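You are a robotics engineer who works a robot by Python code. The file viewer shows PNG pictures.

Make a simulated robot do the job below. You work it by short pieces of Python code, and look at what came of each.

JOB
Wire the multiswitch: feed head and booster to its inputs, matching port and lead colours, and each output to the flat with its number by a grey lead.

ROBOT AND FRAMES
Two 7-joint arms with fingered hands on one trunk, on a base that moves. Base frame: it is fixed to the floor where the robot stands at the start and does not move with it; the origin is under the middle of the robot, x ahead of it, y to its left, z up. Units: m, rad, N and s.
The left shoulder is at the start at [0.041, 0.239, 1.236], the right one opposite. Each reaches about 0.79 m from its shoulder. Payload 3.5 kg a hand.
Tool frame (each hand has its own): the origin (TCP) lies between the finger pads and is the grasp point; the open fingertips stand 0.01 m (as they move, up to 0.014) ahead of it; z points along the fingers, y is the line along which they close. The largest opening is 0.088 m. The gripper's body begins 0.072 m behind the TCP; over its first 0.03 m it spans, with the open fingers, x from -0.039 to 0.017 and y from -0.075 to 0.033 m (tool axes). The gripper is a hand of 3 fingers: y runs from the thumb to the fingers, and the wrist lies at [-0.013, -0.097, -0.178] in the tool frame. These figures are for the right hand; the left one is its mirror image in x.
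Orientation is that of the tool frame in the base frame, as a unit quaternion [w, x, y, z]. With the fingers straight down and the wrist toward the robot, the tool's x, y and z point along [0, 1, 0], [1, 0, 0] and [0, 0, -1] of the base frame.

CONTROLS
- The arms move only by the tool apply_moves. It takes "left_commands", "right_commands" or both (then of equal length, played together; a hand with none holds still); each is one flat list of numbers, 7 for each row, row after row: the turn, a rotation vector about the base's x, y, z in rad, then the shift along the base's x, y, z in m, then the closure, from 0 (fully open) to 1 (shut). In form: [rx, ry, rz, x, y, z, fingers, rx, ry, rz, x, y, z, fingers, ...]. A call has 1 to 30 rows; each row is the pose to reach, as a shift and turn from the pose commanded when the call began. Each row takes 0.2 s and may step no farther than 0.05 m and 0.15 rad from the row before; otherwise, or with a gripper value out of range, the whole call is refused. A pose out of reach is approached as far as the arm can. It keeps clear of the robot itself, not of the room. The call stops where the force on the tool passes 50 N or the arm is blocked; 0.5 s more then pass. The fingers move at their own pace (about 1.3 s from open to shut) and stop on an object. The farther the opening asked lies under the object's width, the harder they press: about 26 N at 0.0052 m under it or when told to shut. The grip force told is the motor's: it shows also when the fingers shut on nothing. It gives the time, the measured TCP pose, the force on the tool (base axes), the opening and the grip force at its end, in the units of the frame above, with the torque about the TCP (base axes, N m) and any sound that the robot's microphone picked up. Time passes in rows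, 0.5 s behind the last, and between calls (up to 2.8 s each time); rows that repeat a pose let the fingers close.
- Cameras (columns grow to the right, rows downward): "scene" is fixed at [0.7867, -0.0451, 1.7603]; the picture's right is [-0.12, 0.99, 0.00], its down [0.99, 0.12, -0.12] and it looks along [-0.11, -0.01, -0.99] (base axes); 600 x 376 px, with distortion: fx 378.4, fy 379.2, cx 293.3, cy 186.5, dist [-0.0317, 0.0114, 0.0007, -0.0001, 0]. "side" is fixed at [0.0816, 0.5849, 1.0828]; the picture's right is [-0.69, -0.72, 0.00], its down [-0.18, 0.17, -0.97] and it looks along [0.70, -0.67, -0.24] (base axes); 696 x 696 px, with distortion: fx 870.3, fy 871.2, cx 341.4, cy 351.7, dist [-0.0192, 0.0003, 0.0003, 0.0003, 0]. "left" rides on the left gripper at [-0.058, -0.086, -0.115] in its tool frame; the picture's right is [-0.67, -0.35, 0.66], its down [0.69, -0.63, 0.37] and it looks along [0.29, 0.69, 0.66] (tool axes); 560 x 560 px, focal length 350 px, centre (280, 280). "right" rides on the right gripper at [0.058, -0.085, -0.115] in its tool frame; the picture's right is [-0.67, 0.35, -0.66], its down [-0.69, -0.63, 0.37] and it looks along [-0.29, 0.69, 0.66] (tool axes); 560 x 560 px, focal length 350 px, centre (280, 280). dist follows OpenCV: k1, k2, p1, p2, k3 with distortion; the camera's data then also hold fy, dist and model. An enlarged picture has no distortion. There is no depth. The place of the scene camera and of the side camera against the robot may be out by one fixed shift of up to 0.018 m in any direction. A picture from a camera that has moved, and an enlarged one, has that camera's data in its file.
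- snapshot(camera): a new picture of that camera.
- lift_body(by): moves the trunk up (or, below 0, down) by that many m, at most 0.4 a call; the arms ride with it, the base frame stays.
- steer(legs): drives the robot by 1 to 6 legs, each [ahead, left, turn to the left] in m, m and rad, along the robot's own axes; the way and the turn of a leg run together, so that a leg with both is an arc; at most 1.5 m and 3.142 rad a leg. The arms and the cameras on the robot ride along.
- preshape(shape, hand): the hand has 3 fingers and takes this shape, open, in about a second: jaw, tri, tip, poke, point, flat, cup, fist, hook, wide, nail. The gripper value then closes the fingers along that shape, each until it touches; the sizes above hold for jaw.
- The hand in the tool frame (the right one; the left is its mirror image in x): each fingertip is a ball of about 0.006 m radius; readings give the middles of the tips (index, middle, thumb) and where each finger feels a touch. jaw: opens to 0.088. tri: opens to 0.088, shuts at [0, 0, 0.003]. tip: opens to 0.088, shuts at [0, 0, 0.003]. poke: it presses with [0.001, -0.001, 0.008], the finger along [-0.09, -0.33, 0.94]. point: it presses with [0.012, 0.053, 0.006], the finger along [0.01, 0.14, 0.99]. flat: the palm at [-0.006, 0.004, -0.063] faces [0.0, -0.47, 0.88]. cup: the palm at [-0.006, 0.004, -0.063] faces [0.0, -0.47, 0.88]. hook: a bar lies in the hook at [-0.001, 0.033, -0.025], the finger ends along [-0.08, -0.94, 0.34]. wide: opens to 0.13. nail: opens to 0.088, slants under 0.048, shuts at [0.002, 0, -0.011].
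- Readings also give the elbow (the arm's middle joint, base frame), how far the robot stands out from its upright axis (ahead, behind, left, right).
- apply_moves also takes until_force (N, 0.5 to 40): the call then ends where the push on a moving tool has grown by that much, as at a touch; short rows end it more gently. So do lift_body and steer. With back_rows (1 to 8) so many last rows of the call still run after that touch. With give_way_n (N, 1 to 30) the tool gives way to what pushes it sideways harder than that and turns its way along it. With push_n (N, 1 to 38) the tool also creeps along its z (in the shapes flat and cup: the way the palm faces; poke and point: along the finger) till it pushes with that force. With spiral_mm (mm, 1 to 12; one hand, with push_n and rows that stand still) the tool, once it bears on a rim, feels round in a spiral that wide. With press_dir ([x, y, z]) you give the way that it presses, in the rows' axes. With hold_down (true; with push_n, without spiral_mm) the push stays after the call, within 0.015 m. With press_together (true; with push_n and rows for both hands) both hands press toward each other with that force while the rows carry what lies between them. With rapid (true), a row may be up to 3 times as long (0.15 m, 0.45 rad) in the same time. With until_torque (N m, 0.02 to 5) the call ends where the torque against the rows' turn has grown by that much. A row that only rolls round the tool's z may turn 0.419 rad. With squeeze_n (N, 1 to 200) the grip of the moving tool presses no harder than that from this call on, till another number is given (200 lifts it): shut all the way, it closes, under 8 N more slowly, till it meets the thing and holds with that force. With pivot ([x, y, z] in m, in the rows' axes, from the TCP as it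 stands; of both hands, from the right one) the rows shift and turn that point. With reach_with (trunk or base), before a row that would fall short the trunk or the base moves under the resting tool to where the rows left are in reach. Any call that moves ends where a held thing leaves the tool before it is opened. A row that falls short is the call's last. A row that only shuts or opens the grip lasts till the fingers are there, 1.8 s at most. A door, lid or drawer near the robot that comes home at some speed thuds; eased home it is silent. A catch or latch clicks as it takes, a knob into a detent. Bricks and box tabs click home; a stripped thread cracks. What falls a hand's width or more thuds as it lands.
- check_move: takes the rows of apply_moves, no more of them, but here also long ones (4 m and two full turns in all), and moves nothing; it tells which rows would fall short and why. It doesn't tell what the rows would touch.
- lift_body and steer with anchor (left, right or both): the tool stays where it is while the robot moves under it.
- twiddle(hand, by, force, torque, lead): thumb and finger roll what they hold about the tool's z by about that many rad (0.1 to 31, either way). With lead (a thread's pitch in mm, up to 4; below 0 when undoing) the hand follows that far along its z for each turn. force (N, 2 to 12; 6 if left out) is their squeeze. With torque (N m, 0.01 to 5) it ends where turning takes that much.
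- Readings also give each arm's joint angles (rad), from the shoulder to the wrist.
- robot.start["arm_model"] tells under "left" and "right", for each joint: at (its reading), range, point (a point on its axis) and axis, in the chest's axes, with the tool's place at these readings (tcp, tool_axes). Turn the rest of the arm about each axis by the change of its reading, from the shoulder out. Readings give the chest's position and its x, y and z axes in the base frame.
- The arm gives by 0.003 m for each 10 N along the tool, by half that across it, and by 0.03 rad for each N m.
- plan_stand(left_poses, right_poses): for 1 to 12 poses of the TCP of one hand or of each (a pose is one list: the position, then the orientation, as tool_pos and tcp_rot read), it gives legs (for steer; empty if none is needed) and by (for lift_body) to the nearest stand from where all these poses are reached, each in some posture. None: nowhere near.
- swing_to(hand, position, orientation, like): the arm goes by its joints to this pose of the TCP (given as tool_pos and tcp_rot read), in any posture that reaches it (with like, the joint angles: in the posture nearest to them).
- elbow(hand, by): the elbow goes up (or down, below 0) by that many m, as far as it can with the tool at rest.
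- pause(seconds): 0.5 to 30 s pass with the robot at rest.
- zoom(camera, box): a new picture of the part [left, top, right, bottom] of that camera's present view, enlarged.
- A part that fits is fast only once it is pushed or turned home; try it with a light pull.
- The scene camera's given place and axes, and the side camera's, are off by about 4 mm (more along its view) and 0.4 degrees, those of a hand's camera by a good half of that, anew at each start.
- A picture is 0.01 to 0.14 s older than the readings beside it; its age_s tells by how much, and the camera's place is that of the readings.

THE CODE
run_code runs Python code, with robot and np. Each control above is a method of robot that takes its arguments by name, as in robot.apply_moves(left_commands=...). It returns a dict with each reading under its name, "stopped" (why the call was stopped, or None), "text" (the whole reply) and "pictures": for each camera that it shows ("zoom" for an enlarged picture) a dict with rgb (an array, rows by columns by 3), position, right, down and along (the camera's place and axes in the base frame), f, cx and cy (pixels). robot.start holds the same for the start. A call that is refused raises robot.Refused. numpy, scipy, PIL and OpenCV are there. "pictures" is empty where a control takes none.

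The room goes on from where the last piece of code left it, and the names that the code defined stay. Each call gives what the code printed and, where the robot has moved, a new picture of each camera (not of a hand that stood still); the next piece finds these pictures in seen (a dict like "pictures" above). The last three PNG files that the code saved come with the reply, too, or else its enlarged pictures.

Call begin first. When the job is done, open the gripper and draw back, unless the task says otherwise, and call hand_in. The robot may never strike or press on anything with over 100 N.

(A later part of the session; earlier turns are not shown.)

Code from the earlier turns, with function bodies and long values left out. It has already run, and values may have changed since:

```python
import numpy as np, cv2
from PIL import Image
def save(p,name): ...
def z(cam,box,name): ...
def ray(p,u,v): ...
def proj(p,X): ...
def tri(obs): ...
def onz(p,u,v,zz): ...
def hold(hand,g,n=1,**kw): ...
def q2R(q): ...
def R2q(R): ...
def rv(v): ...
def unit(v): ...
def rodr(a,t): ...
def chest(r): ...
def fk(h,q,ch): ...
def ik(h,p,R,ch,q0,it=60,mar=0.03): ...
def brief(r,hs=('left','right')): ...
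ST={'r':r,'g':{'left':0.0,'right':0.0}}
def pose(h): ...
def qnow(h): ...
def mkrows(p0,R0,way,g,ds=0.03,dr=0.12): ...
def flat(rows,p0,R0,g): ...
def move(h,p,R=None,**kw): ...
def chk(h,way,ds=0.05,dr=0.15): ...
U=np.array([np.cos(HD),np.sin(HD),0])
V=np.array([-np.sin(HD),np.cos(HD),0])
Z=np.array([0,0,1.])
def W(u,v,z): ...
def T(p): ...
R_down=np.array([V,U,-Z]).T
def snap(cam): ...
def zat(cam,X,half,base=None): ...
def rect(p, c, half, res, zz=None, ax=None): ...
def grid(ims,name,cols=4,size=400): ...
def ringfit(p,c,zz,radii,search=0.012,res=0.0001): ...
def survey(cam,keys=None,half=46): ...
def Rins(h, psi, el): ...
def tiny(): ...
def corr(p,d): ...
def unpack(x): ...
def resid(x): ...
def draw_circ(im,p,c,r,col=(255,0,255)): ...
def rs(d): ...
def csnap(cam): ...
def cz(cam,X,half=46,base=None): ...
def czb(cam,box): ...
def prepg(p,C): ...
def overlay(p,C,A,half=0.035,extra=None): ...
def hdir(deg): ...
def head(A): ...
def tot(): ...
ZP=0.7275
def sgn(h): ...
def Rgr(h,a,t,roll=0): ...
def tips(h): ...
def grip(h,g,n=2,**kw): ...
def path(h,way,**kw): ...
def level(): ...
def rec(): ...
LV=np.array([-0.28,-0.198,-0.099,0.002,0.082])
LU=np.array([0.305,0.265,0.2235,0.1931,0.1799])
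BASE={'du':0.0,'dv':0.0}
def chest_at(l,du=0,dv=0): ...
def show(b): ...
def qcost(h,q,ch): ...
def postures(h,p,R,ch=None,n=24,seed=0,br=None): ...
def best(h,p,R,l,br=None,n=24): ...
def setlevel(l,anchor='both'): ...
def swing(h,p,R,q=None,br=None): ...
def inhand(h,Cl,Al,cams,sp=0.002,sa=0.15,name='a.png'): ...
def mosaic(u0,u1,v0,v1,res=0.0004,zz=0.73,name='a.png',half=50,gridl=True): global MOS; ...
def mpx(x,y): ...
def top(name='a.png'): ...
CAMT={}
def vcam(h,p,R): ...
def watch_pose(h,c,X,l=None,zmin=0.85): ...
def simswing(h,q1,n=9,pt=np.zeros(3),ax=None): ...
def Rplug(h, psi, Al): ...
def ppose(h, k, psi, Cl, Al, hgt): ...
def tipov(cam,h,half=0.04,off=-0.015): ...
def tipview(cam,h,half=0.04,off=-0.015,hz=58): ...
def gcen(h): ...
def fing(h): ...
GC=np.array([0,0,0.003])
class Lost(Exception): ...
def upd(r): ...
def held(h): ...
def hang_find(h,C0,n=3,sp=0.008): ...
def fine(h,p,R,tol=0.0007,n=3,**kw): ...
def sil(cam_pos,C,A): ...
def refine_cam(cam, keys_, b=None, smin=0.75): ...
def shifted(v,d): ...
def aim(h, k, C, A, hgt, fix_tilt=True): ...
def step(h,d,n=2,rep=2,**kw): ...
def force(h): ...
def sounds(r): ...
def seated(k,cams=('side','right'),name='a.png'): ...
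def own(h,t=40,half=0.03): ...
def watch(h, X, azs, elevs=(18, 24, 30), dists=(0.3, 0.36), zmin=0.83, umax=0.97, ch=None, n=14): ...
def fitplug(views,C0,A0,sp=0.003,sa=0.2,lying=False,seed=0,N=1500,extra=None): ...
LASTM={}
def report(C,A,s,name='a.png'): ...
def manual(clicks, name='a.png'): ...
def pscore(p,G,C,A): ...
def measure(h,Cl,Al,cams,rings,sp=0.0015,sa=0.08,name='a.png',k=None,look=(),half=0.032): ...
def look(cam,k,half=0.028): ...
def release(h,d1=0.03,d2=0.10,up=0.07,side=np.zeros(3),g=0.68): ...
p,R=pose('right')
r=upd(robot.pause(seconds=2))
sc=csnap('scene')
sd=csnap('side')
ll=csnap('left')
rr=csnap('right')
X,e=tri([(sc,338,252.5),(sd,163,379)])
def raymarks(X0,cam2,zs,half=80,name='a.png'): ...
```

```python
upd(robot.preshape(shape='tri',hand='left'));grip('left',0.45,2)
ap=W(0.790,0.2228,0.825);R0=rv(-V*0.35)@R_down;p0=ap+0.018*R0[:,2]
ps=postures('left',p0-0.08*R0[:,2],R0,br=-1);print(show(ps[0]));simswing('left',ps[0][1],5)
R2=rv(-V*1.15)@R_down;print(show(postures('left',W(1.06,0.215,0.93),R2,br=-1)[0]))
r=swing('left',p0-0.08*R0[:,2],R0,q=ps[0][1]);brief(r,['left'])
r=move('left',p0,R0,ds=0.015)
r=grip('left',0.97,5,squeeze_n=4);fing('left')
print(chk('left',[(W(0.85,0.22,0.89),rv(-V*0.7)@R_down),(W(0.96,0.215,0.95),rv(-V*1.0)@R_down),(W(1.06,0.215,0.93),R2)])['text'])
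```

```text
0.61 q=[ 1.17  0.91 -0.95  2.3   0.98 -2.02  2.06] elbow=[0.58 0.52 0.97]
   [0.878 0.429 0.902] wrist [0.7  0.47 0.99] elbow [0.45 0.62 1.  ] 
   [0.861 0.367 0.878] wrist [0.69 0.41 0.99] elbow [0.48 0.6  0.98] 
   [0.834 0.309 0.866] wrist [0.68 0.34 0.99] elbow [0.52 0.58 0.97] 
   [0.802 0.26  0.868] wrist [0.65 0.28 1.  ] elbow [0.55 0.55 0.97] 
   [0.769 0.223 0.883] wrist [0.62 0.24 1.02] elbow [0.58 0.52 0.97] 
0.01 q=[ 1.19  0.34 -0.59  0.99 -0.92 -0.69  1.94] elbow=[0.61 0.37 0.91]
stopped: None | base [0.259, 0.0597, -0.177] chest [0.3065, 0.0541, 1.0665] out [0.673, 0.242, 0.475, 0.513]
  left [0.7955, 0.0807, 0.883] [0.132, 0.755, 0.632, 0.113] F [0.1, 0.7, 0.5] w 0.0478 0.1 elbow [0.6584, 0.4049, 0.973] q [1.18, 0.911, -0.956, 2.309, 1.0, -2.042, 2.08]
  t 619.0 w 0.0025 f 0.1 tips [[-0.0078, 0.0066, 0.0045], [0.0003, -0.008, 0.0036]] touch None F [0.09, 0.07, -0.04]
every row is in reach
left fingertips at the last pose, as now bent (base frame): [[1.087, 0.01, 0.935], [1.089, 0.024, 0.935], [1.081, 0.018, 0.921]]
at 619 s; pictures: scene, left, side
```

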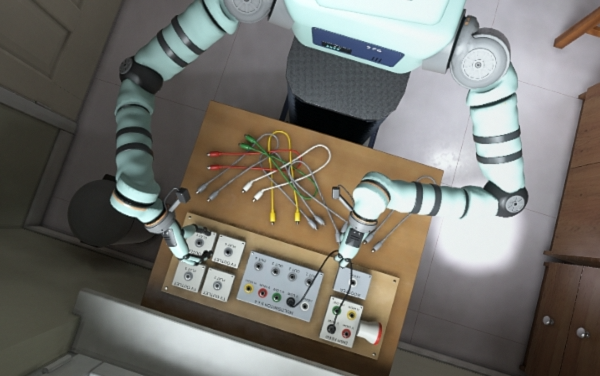

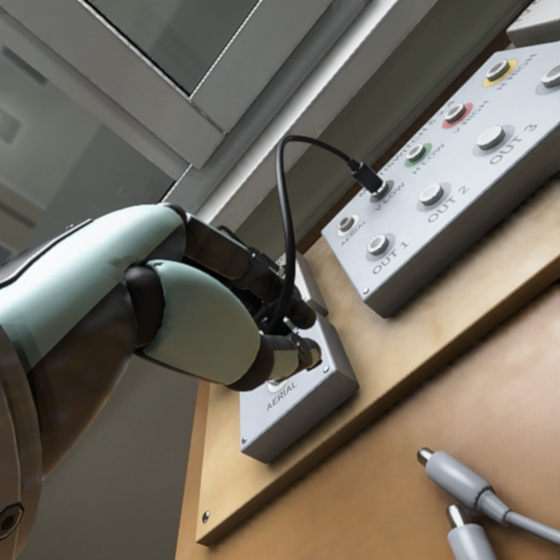

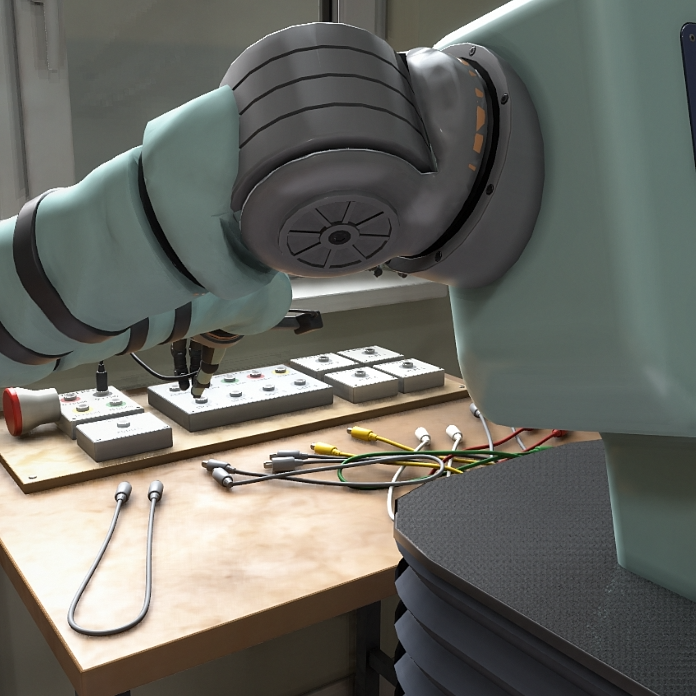

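```python
way=[(W(0.83,0.22,0.90),rv(-V*0.6)@R_down),(W(0.96,0.215,0.97),rv(-V*1.0)@R_down),(W(1.06,0.215,0.95),rv(-V*1.25)@R_down),(W(1.10,0.215,0.91),rv(-V*1.3)@R_down)]
c=chk('left',way)['text'];print(c)
if not c.startswith('every'): way=way[:-1]
r=path('left',way,ds=0.02,dr=0.08,until_force=4);brief(r,['left']);fing('left')
```

```text
left hand would fall short: row 4 (row 4: the arm is stretched; short by 0.012 m and 0.017 rad; the last pose is in reach with the trunk moved by -0.1 m; with reach_with the robot looks for a place from which the rows are in reach)
left fingertips at the last pose, as now bent (base frame): [[1.125, 0.003, 0.916], [1.128, 0.017, 0.916], [1.122, 0.011, 0.901]]
stopped: None | base [0.259, 0.0597, -0.177] chest [0.307, 0.0537, 1.0669] out [0.83, 0.242, 0.355, 0.514]
  left [1.0812, 0.0202, 0.9481] [0.447, 0.624, 0.518, 0.377] F [-0.3, 0.6, -0.3] w 0.0021 0.2 elbow [0.695, 0.2785, 0.981] q [1.431, 0.545, -1.237, 1.007, -0.545, -1.066, 2.414]
  t 633.9 w 0.0021 f 0.2 tips [[-0.0078, 0.0066, 0.0045], [0.0003, -0.008, 0.0036]] touch None F [-0.3, 0.6, -0.3]
at 634 s; pictures: scene, left, side
```

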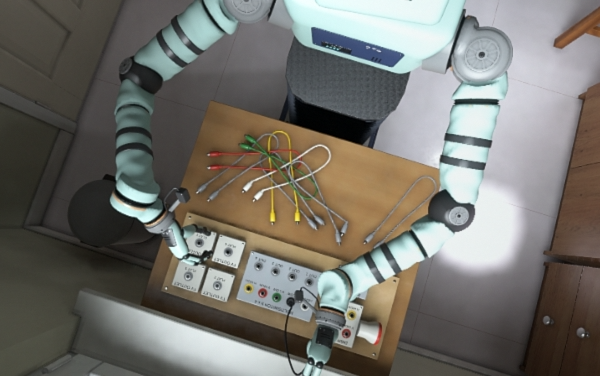

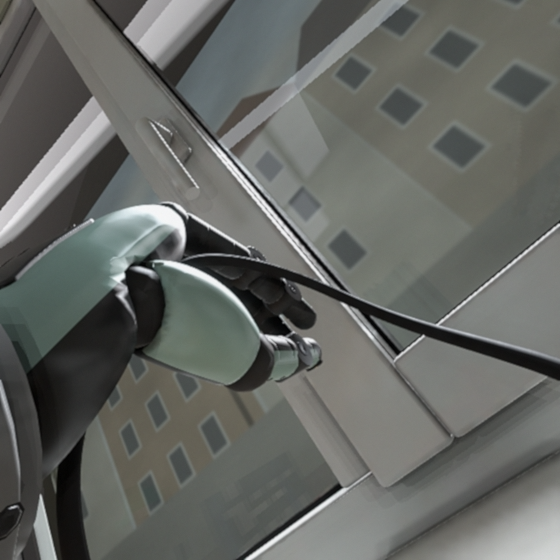

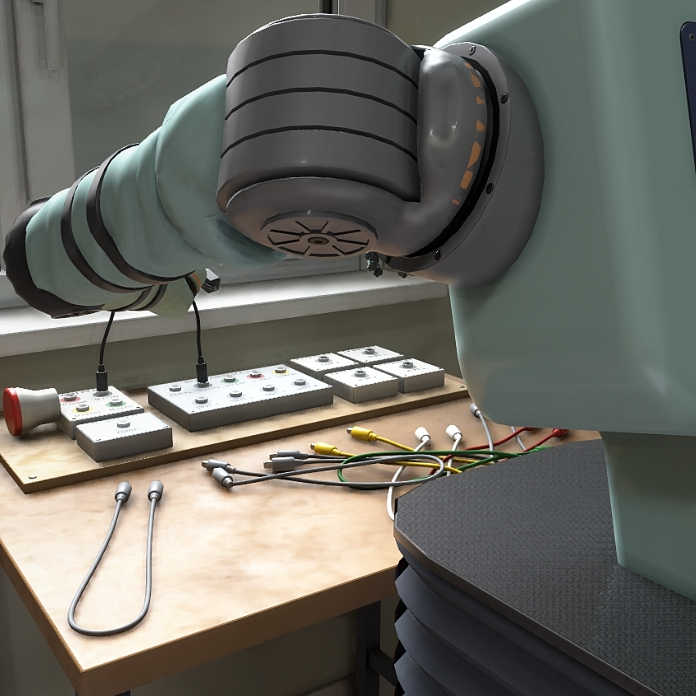

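```python
way=[(W(1.085,0.225,0.915),rv(-V*1.25)@R_down)]
c=chk('left',way)['text'];print(c[:100])
if c.startswith('every'): r=path('left',way,ds=0.01);brief(r,['left'])
r=grip('left',0.4,4)
p,R=pose('left')
r=path('left',[(p-0.05*U-0.02*Z,rv(V*0.25)@R),(W(0.93,0.225,0.89),rv(V*0.4)@R)],ds=0.012,dr=0.06);brief(r,['left'])
```

```text
every row is in reach
left fingertips at the last pose, as now bent (base frame): [[1.113, 0.016, 0.
stopped: None | base [0.259, 0.0597, -0.177] chest [0.3076, 0.0519, 1.0677] out [0.857, 0.242, 0.316, 0.514]
  left [1.1107, 0.0254, 0.9153] [0.449, 0.622, 0.521, 0.375] F [1.0, 0.0, 0.5] w 0.002 0.0 elbow [0.689, 0.2343, 0.9713] q [1.452, 0.394, -1.297, 0.639, -0.733, -0.962, 2.663]
stopped: None | base [0.259, 0.0597, -0.177] chest [0.3074, 0.0523, 1.0675] out [0.717, 0.242, 0.444, 0.514]
  left [0.9542, 0.0516, 0.8928] [0.318, 0.698, 0.586, 0.263] F [0.1, 0.0, -0.1] w 0.0524 0.1 elbow [0.6715, 0.3747, 0.963] q [1.222, 0.813, -1.115, 1.778, 0.094, -1.393, 1.995]
at 642 s; pictures: scene, left, side
```

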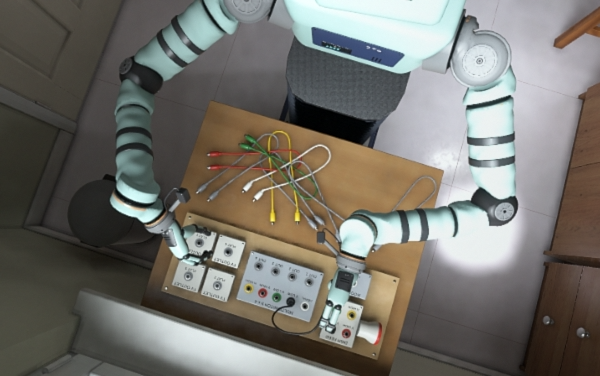

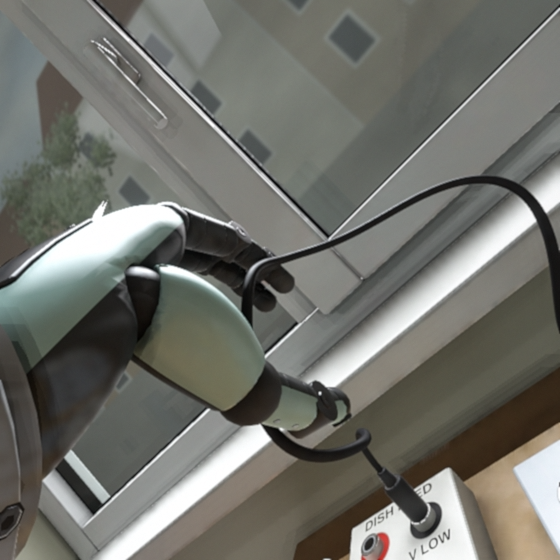

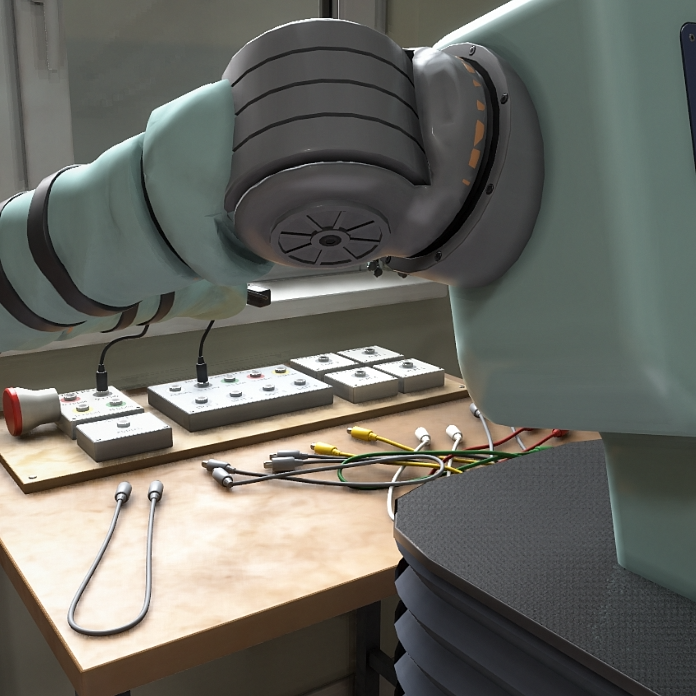

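```python
w=watch('right',W(0.97,0.21,0.87),[75,65],elevs=(10,18),dists=(0.42,0.48),zmin=0.86);print(w[0],T(w[1]),w[3:])
r=swing('right',w[1],w[2],q=w[3]);brief(r,['right'])
save(cz('right',W(0.97,0.21,0.87),130),'a.png');save(cz('scene',W(0.97,0.21,0.87),70),'b.png')
```

```text
0.8430484060966396 [ 0.8603 -0.0675  0.8907] (array([ 0.9157,  0.8556, -0.3373,  1.3646,  2.1856, -1.2357,  0.5795]), (65, 18, 0.42, np.float64(1.88), np.float64(0.56)))
stopped: None | base [0.259, 0.0597, -0.177] chest [0.3069, 0.0525, 1.0688] out [0.716, 0.242, 0.444, 0.5]
  right [0.8336, -0.2217, 0.8907] [-0.364, 0.577, 0.658, 0.32] F [0.2, -1.4, 0.2] w 0.0309 0.1 elbow [0.4738, -0.4071, 0.9257] q [0.909, 0.862, -0.33, 1.381, 2.182, -1.234, 0.59]
at 643 s; pictures: scene, right, side, a.png, b.png
```

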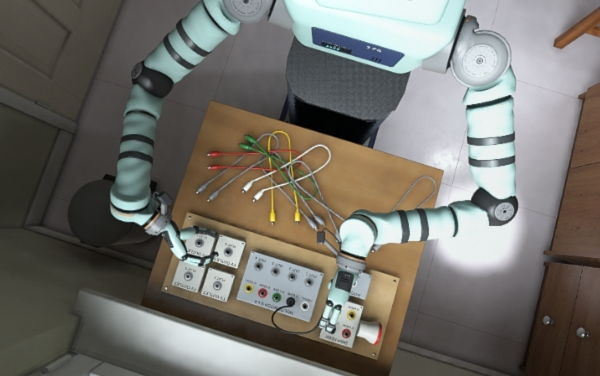

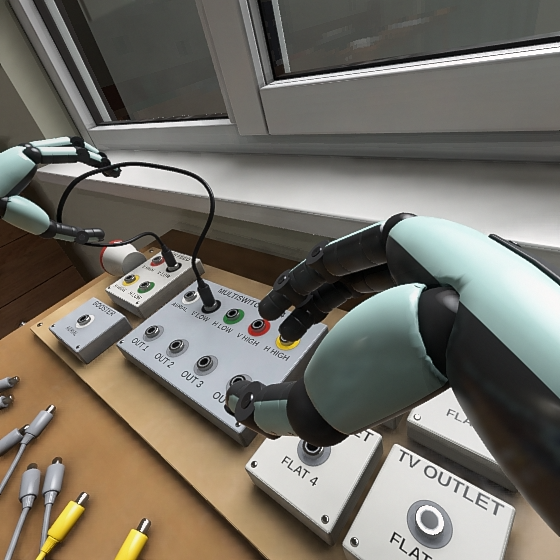

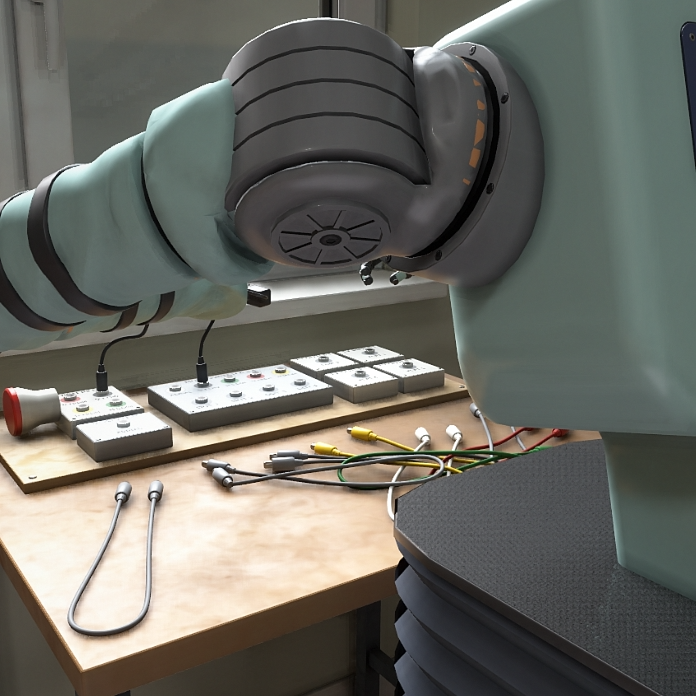

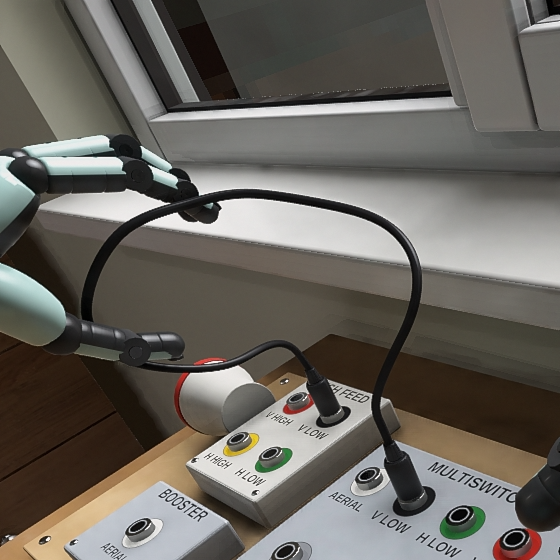

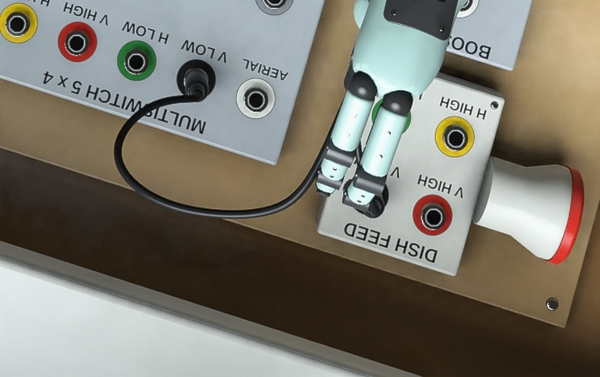

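```python
r=path('left',[(W(0.87,0.21,0.87),rv(-V*0.3)@R_down),(W(0.83,0.21,0.88),rv(-V*0.1)@R_down),(W(0.82,0.24,0.95),rv(-V*0.1)@R_down)],ds=0.02,dr=0.08,until_force=3);brief(r,['left'])
save(cz('right',W(0.93,0.21,0.85),130),'a.png')
```

```text
stopped: None | base [0.259, 0.0597, -0.177] chest [0.3074, 0.0525, 1.0691] out [0.674, 0.242, 0.473, 0.5]
  left [0.8524, 0.0886, 0.9514] [0.039, 0.769, 0.638, 0.031] F [0.9, -1.0, -1.1] w 0.0537 0.0 elbow [0.6798, 0.3999, 1.0555] q [1.475, 1.002, -0.909, 1.99, 1.484, -1.874, 1.812]
at 650 s; pictures: scene, left, side, a.png
```

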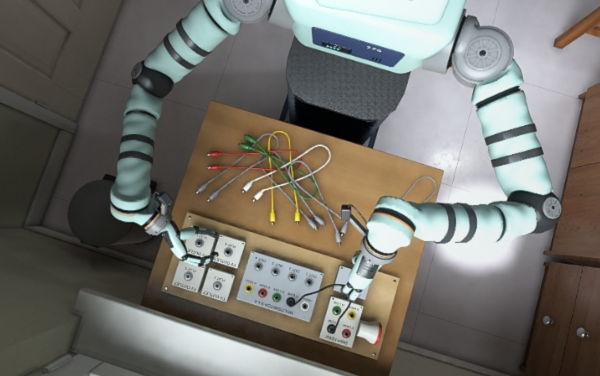

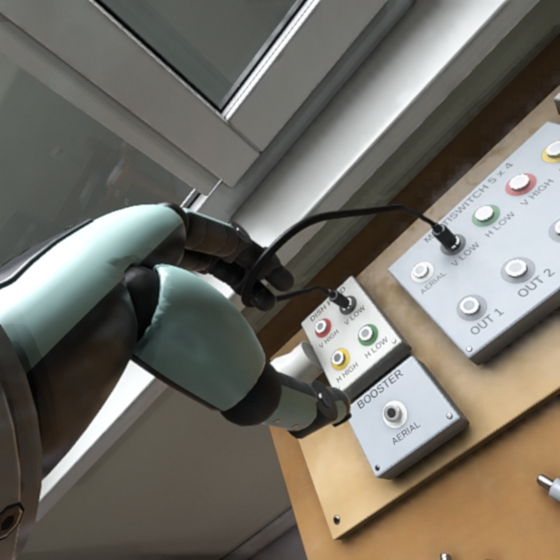

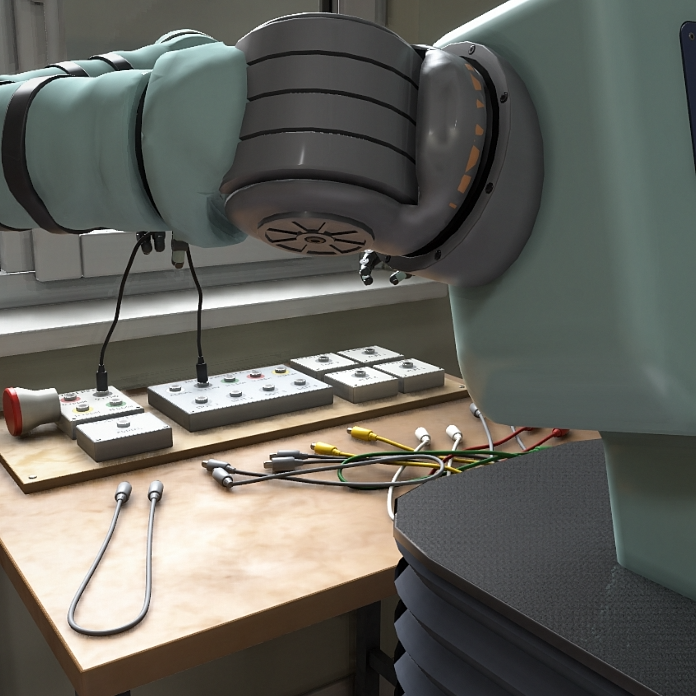

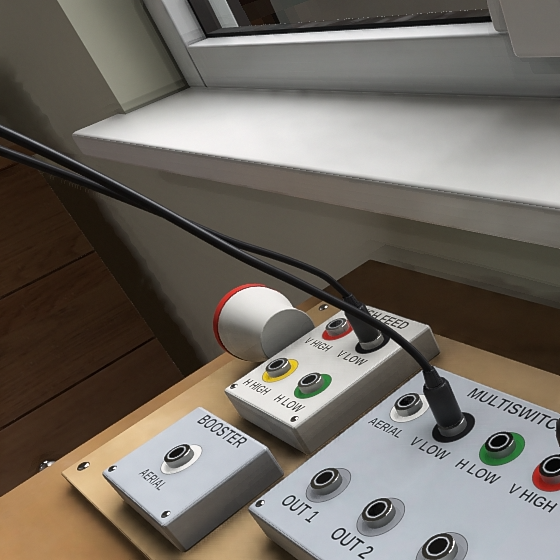

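```python
p,R=pose('left')
r=path('left',[(W(0.86,0.23,0.93),R),(W(0.90,0.225,0.93),R)],ds=0.015,until_force=3);fing('left')
r=path('left',[(W(0.92,0.225,0.97),rv(-V*0.2)@R),(W(0.93,0.225,1.03),rv(-V*0.3)@R)],ds=0.015,until_force=2.5);fing('left')
save(cz('right',W(0.93,0.21,0.85),130),'a.png')
```

```text
t 654.2 w 0.0538 f 0.2 tips [[-0.0074, 0.0317, 0.0042], [-0.0005, -0.0332, 0.0035]] touch None F [0.7, 0.1, 0.4]
  t 659.0 w 0.0538 f 0.1 tips [[-0.0074, 0.0317, 0.0042], [-0.0005, -0.0332, 0.0035]] touch None F [0.2, -0.7, -0.1]
at 659 s; pictures: scene, left, side, a.png
```

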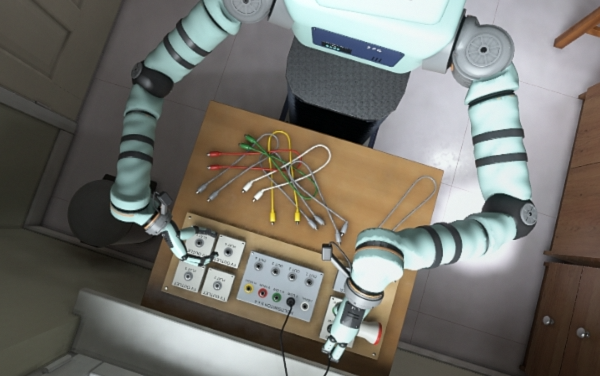

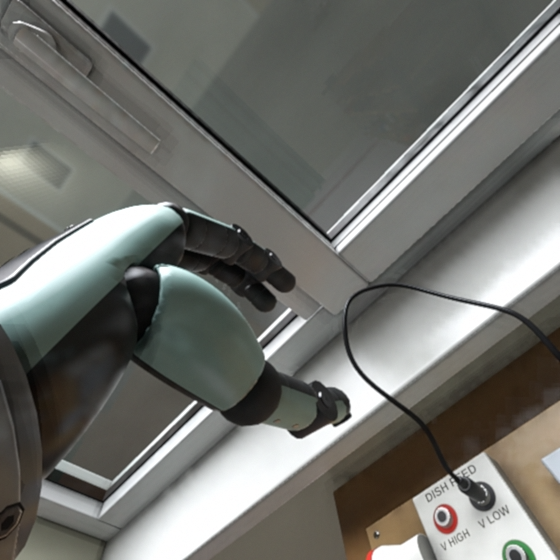

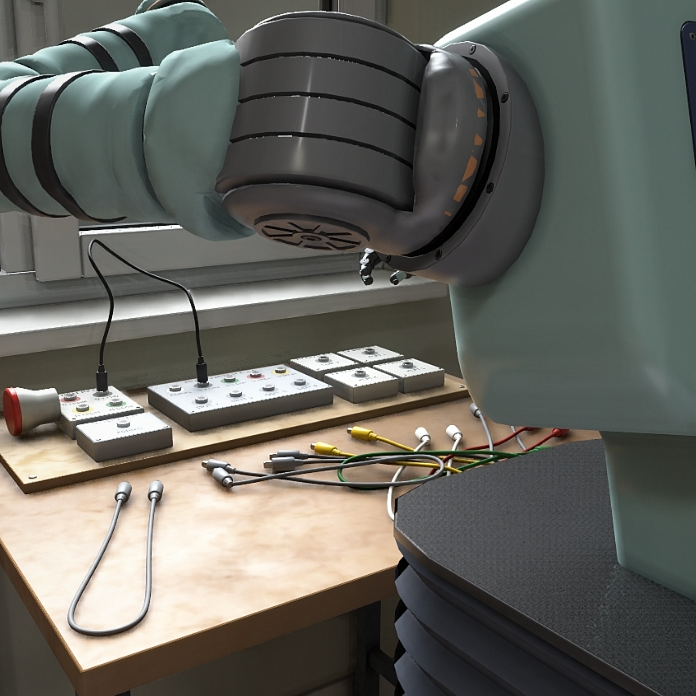

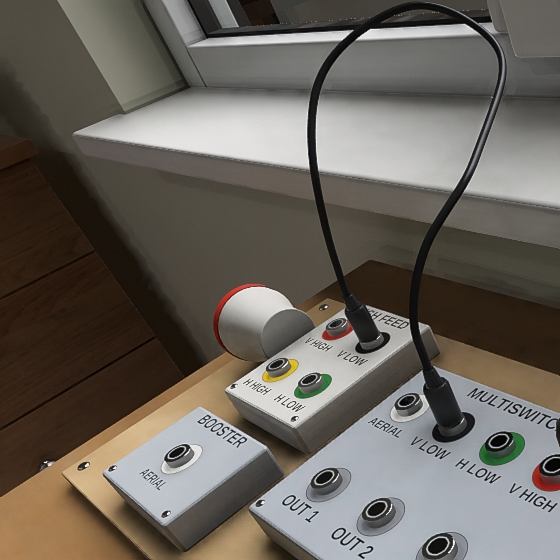

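```python
PARK={'left':(W(0.76,0.44,0.93),Rins('left',-1.0,0.9)),'right':(W(0.76,-0.22,0.93),Rins('right',1.0,0.9))}
def park(h):
    p,R=PARK[h];ps=postures(h,p,R,br=-1);q0=qnow(h);q=min(ps,key=lambda x:x[0]+0.02*np.sum((x[1]-q0)**2))[1]
    return goq(h,p,R,q)
def lowest(h,q,ch=None):
    p,R,P,A=fk(h,q,ch or chest(ST['r']));s=sgn(h)
    pts=[(p,0.012),(p+R@CAMT[h][0],0.022),(P[5],0.05),(p+R@np.array([s*0.0127,-0.052,-0.118]),0.038),(P[3],0.06),((P[3]+P[5])/2,0.05)]
    out=[]
    for X,rr in pts:
        t=T(X);fl=0.0
        if 0.497-rr<t[0] and -0.24-rr<t[1]<0.45+rr: fl=0.745
        if 0.81-rr<t[0] and -0.2-rr<t[1]<0.41+rr: fl=0.795
        if t[0]>1.069-rr: fl=0.83
        if t[0]>1.17-rr: fl=3
        out.append(t[2]-rr-fl)
    return min(out)
def goq(h,p,R,q,minclear=0.0):
    q0=qnow(h);cl=[lowest(h,q0+(q-q0)*t) for t in np.linspace(0,1,15)]
    if min(cl[1:-1])<min(minclear,cl[0]-0.005,cl[-1]-0.005): simswing(h,q);raise RuntimeError('swing dips: %s'%np.round(cl,3))
    return swing(h,p,R,q=q)
r=move('left',W(0.84,0.32,1.03),pose('left')[1],ds=0.025)
park('left');park('right')
for h in('left','right'): upd(robot.preshape(shape='tip',hand=h));grip(h,0.72 if h=='right' else 0.62,2)
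setlevel(0.04);brief(ST['r'])
def findlying(C0,hd,cams=('scene',),sp=0.003,name=None):
    C0=np.r_[C0[:2],ZP];vw=[cz(c,C0,{'scene':50,'side':58}.get(c,60)) for c in cams];vw=[v for v in vw if v is not None]
    C,A,s=fitplug(vw,C0,hdir(hd) if np.isscalar(hd) else hd,lying=True,sp=sp,N=1200);print('  lying',T(C),round(head(A),1),s)
    return C,A,vw
C,A,vw=findlying(W(0.571,-0.093,0),-110);C2,A2,vw2=findlying(W(0.595,-0.099,0),-90)
grid([overlay(vw[0],C,A),overlay(vw2[0],C2,A2)],'a.png',2,400)
TILT=np.radians(38);Rg=Rgr('right',A,TILT)
for br in(-1,1): 
    ps=postures('right',C+0.05*Z,Rg,br=br);print(show(ps[0] if ps else None))
```

```text
level 0.034 elbows [0.3321 0.5537 1.055 ] [ 0.3312 -0.3362  1.0517]
stopped: None | base [0.259, 0.0597, -0.177] chest [0.2417, 0.0648, 1.2669] out [0.547, 0.242, 0.52, 0.518]
  left [0.8258, 0.2958, 0.9294] [0.272, 0.526, 0.785, -0.184] F [-0.3, 0.0, -0.1] w 0.0343 0.1 elbow [0.4264, 0.4849, 1.055] q [0.162, 0.778, -0.19, 1.735, 0.841, -0.929, 1.421]
  right [0.707, -0.3539, 0.9298] [-0.132, 0.867, 0.375, 0.3] F [0.3, 0.0, -0.4] w 0.0249 0.1 elbow [0.2653, -0.3903, 1.0517] q [0.161, 0.768, -0.188, 1.747, 0.831, -0.941, 1.431]
  lying [ 0.5695 -0.0923  0.7274] -106.9 [0.46]
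  lying [ 0.5936 -0.099   0.7274] -91.4 [0.45]
0.02 q=[ 0.17  0.27 -0.89  1.61  0.2  -2.21  1.71] elbow=[ 0.33 -0.19  0.98]
0.88 q=[ 0.44  0.43 -1.23  1.62  2.01  2.44 -2.83] elbow=[ 0.4  -0.22  1.01]
at 674 s; pictures: scene, right, left, side, a.png
```

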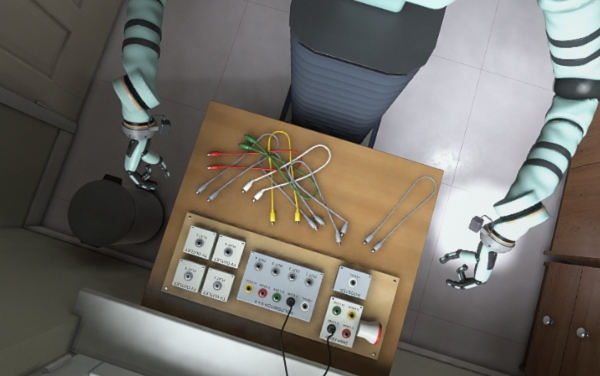

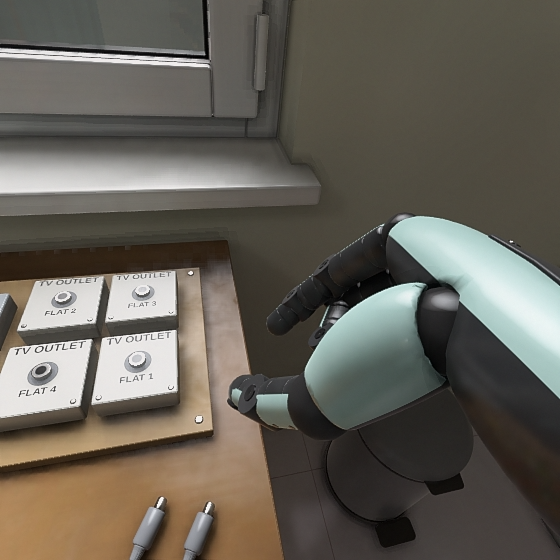

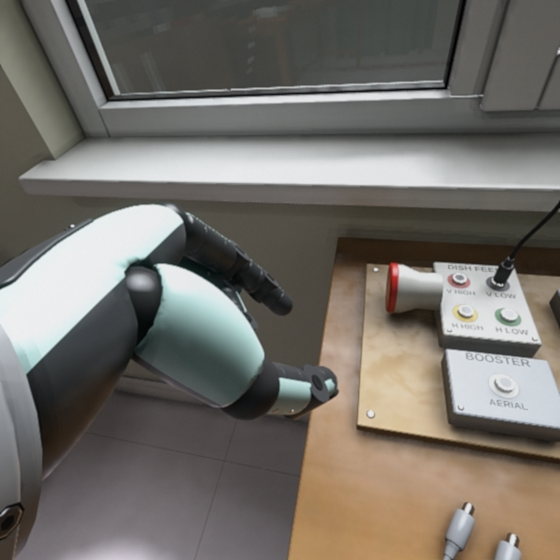

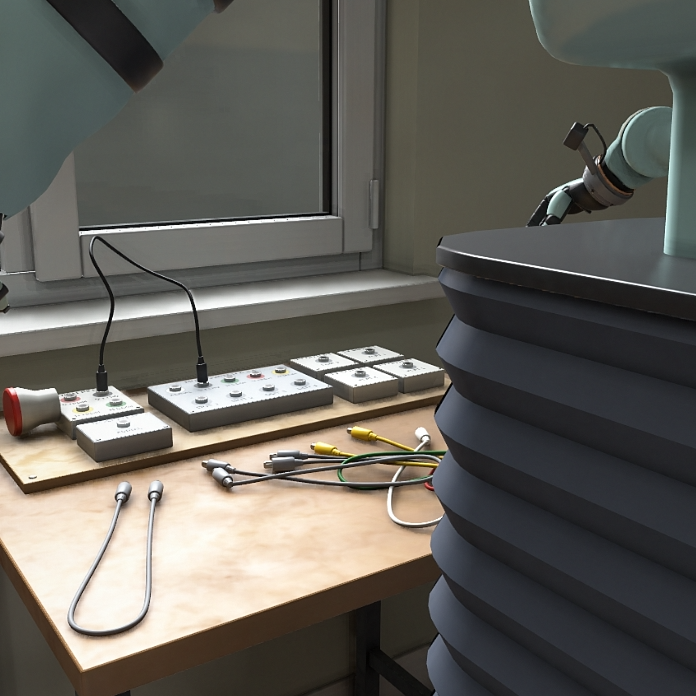

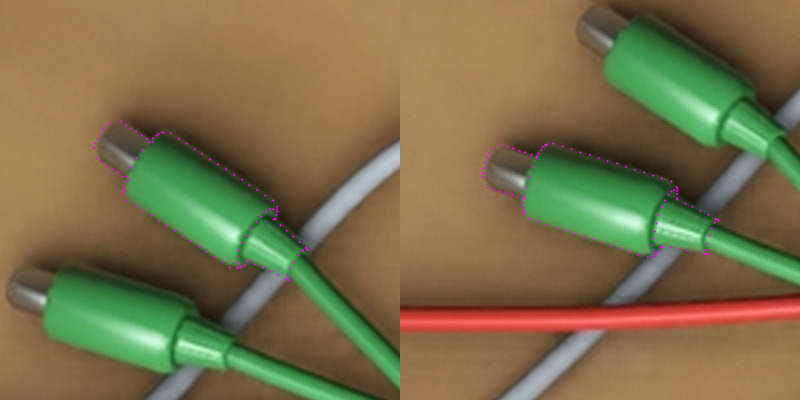

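```python
def pick_approach(h,C,A,t=38,roll=0.0,br=-1,hgt=0.022):
    Rg=Rgr(h,A,np.radians(t),roll);pg=np.r_[C[:2],ZP]-Rg@GC
    ps=postures(h,pg+0.06*Z,Rg,br=br);q0=qnow(h);b_=min(ps,key=lambda x:x[0]+0.01*np.sum((x[1]-q0)**2));print(show(b_))
    q1,e=ik(h,pg+0.09*Z,Rg,chest(ST['r']),b_[1])
    goq(h,pg+0.09*Z,Rg,q1)
    move(h,pg+hgt*Z,Rg,ds=0.015);upd(robot.pause(seconds=0.5))
    v=cz(h,C,70);C2,A2,s=fitplug([v],C,A,lying=True,sp=0.002,sa=0.1);print('  own cam',T(C2),round(head(A2),1),s,'moved',np.round(T(C2-C)*1000,1))
    grid([overlay(v,C2,A2,0.035,tips(h))],'a.png',1,560)
    return C2,A2
Cg,Ag=pick_approach('right',C,A);brief(ST['r'],['right'])
```

```text
0.02 q=[ 0.18  0.28 -0.89  1.66  0.26 -2.28  1.73] elbow=[ 0.33 -0.19  0.98]
  own cam [ 0.5706 -0.0923  0.7275] -107.7 [0.64] moved [1.2 0.  0.1]
stopped: None | base [0.259, 0.0597, -0.177] chest [0.2426, 0.067, 1.2673] out [0.548, 0.242, 0.521, 0.371]
  right [0.5448, -0.1908, 0.7513] [0.169, 0.807, 0.492, -0.279] F [0.09, 0.25, -0.03] w 0.0249 0.0 elbow [0.3026, -0.2484, 0.9787] q [0.225, 0.284, -0.969, 1.517, 0.255, -2.169, 1.799]
at 678 s; pictures: scene, right, side, a.png
```

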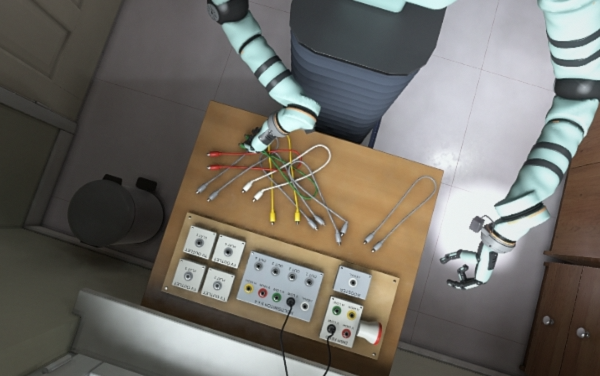

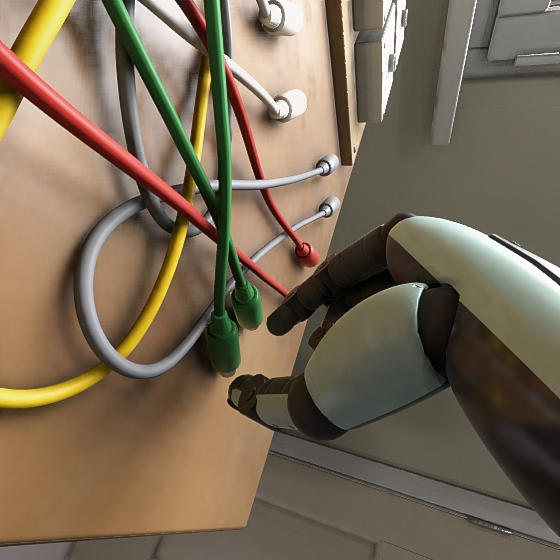

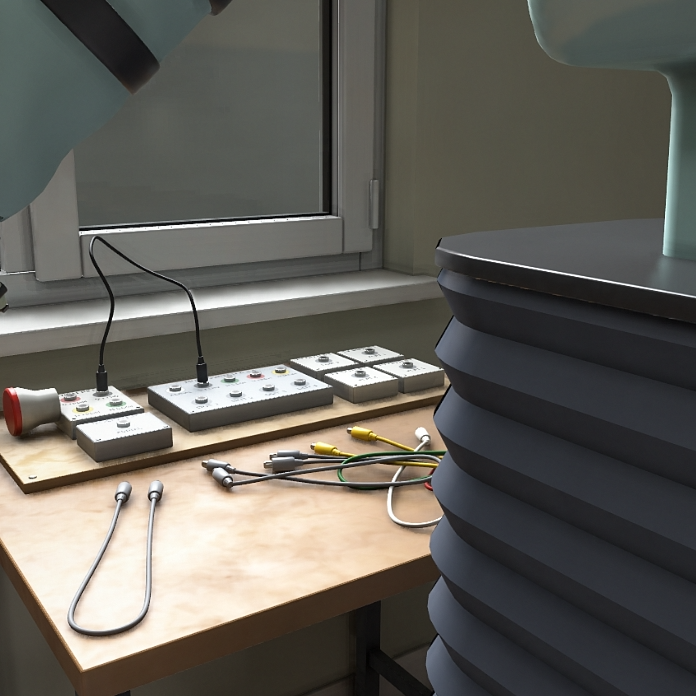

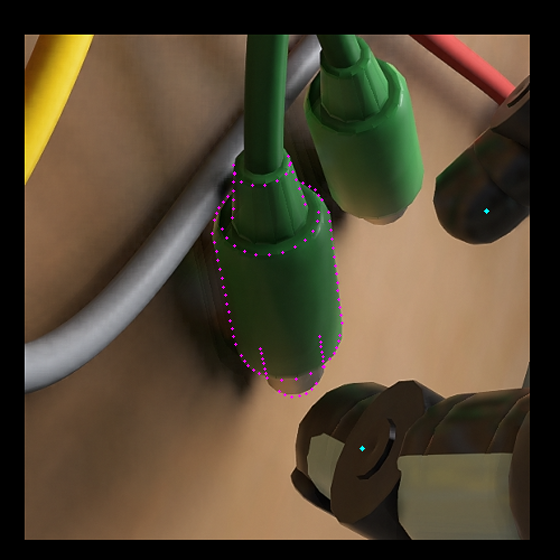

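```python
def squeeze_to(h,target=11.0,start=8):
    f=start
    for i in range(4):
        r=grip(h,1.0,4,squeeze_n=f);got=r[h+'_finger_force']
        if got>target*0.8 or f>=30: break
        f=min(30,f*min(1.7,target/max(got,1)))
    ST['sq_'+h]=f;print('  squeeze',round(f,1));fing(h)
def pick_close(h,C,A,t=38,roll=0.0,yoff=0.0,back=0.0015,zmax=0.7295):
    Rg=Rgr(h,A,np.radians(t),roll);a=unit([A[0],A[1],0]);pg=np.r_[C[:2],ZP]-back*a+yoff*Rg[:,1]-Rg@GC
    fine(h,pg+0.014*Z,Rg,tol=0.001,n=2)
    p0=pose(h)[0];cmd=[]
    for i in range(1,13): cmd+=[0,0,0,0,0,float((pg[2]-0.004-p0[2])*i/12),ST['g'][h]]
    r=upd(robot.apply_moves(**{h+'_commands':cmd},until_force=3.0));tz=tips(h)[[0,2],2];print('  tips z',tz,r.get(h+'_touch'),force(h))
    if tz.mean()>zmax+0.0015: print('  stopped high');return False
    r=grip(h,1.0,5,squeeze_n=8,push_n=3,press_dir=[0,0,-1]);fing(h);held(h)
    p,R=pose(h);move(h,p+0.009*Z,R,ds=0.004);held(h);squeeze_to(h);held(h)
    return True
def ownfit(h,t0=38,sa=0.15,name='a.png',cams=()):
    t=np.radians(t0)
    return measure(h,np.array([sgn(h)*0.001,0,0.003]),np.array([sgn(h)*np.cos(t),0,np.sin(t)]),[h]+list(cams),[],sp=0.0015,sa=sa,name=name)
ok=pick_close('right',(Cg+C)/2,Ag,yoff=-0.004)
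if ok: ClR,AlR,_,_=ownfit('right')
```

```text
tips z [0.7286 0.7288] [[0.0032, 0.0275, -0.0078], None, None] [-0.2951 -0.054   2.2   ]
  t 684.6 w 0.0075 f 7.4 tips [[0.0006, 0.0076, 0.0032], [-0.0003, -0.0134, 0.0026]] touch [[0.002, 0.007, 0.0058], None, [0.0001, -0.009, 0.0025]] F [-0.52, -1.01, 3.55]
  squeeze 11.0
  t 687.3 w 0.0078 f 10.4 tips [[0.0019, 0.0076, 0.004], [0.002, -0.0126, 0.0018]] touch [[0.0029, 0.0053, 0.0032], None, [0.0018, -0.0076, 0.0019]] F [0.03, -0.15, -0.11]
  Cl [ 0.0024 -0.0009  0.0057] Al [-0.7402 -0.0433  0.671 ] tilt 42.2 axis [-0.3487 -0.9347 -0.0694] [0.75]
at 687 s; pictures: scene, right, side, a.png
```

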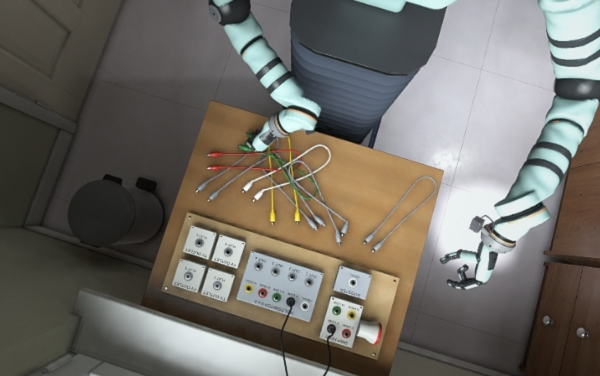

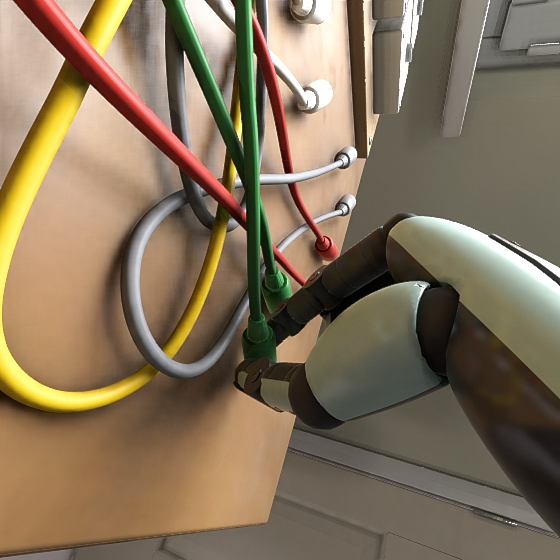

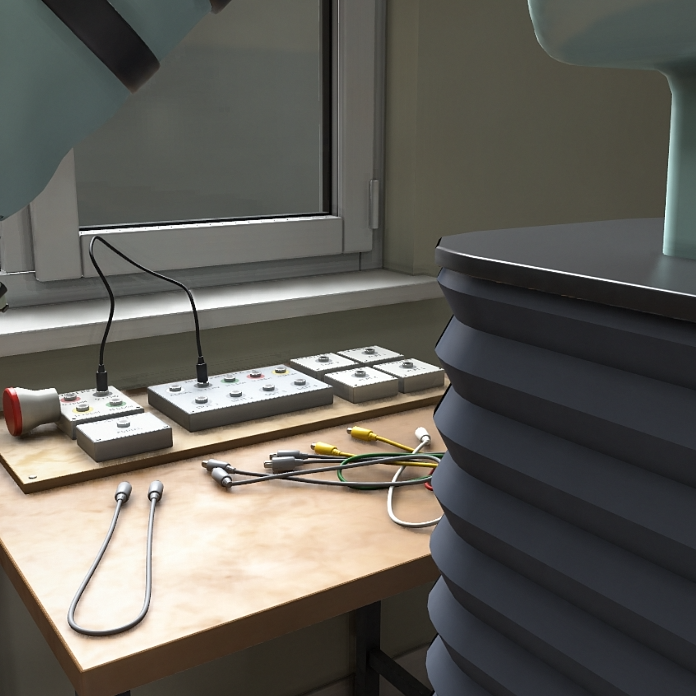

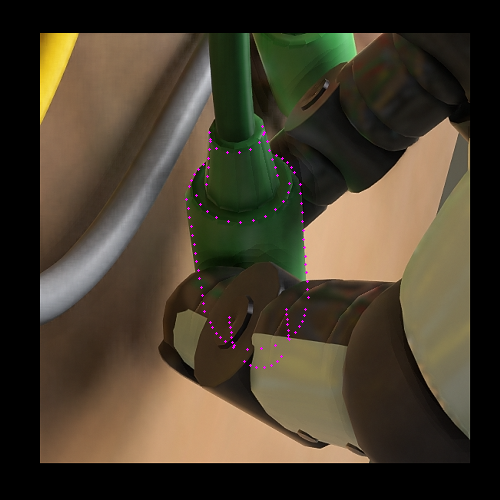

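```python
def measure(h,Cl,Al,cams,rings,sp=0.0015,sa=0.08,name='a.png',k=None,look=(),half=0.032):
    p,R=pose(h);vw=[];C0=p+R@Cl
    for c in list(cams)+list(look):
        b=csnap(c);d=np.zeros(3)
        if c in('left','right') and rings:
            d,used=refine_cam(c,rings,b);print(' ',c,'shift',np.round(T(d)*1000,1),used)
            if c==h: p=p+d
        v=cz(c,C0-0.004*Z,{'scene':50,'side':58,h:64}.get(c,46),b)
        if v is not None and c==h: v['smax']=0.0005
        vw.append(shifted(v,d) if v is not None else None)
    f=np.array(ST['r'][h+'_fingertips']);mid=(f[0]+f[2])/2;ym=mid[1]*0.8;one=len(cams)==1
    ex=lambda C,A:0.004*((((C-p)@R[:,1]-ym)/(0.0003 if one else 0.0008))**2+((A@R[:,1])/(0.03 if one else 0.05))**2)
    Cl=np.array(Cl);Cl[1]=ym if one else Cl[1]
    C,A,s=fitplug(vw[:len(cams)],p+R@Cl,R@Al,sp=sp,sa=sa,N=1600,extra=ex)
    LASTM.update(h=h,p=p,R=R,vw=[v for v in vw if v is not None],k=k,half=half)
    out=report(C,A,s,name);Cl,Al=out[:2];n=unit([-Al[2]*sgn(h),0,abs(Al[0])])
    print('  rel. to tips: outward %.1f mm, toward pin %.1f mm'%((Cl-mid)@n*1000,(Cl-mid)@Al*1000))
    return out
def reseat(h,shift=np.zeros(3),zt=ZP):
    p,R=pose(h);move(h,p+shift,R,ds=0.005)
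    p,R=pose(h);gz=(p+R@GC)[2];cmd=[]
    for i in range(1,9): cmd+=[0,0,0,0,0,float((zt-0.003-gz)*i/8),ST['g'][h]]
    upd(robot.apply_moves(**{h+'_commands':cmd},until_force=2.5))
    ST['g'][h]=0.76;r=robot.apply_moves(**{h+'_commands':[0,0,0,0,0,0,0.76]*3});ST['r']=r
    r=grip(h,0.76,4,push_n=3,press_dir=[0,0,-1]);print('  tips z',tips(h)[[0,2],2],r.get(h+'_touch'))
    r=grip(h,1.0,5,squeeze_n=8,push_n=3,press_dir=[0,0,-1]);fing(h);held(h)
    p,R=pose(h);move(h,p+0.009*Z,R,ds=0.004);held(h);squeeze_to(h);held(h)
p,R=pose('right');reseat('right',-0.012*R[:,1])
ClR,AlR,_,_=ownfit('right')
```

```text
tips z [0.7272 0.7275] [[0.0023, 0.0193, 0.0112], None, [0.0022, -0.0198, 0.0097]]
  t 694.8 w 0.0092 f 3.5 tips [[0.0014, 0.0089, 0.0026], [-0.0003, -0.0115, 0.002]] touch [[0.0012, 0.0057, 0.0045], None, [-0.0003, -0.0074, 0.0024]] F [1.02, -0.5, 3.43]
  squeeze 23.1
  t 698.5 w 0.0079 f 10.1 tips [[0.0002, 0.0093, 0.0042], [-0.0003, -0.0108, 0.0021]] touch [[0.0014, 0.0063, 0.0023], None, [-0.0003, -0.0059, 0.0025]] F [0.15, 0.0, -0.27]
  Cl [-0.0006 -0.0005  0.003 ] Al [-0.7259 -0.1161  0.678 ] tilt 43.0 axis [-0.4159 -0.9056 -0.0834] [0.74]
  rel. to tips: outward -0.5 mm, toward pin 0.3 mm
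at 699 s; pictures: scene, right, side, a.png
```

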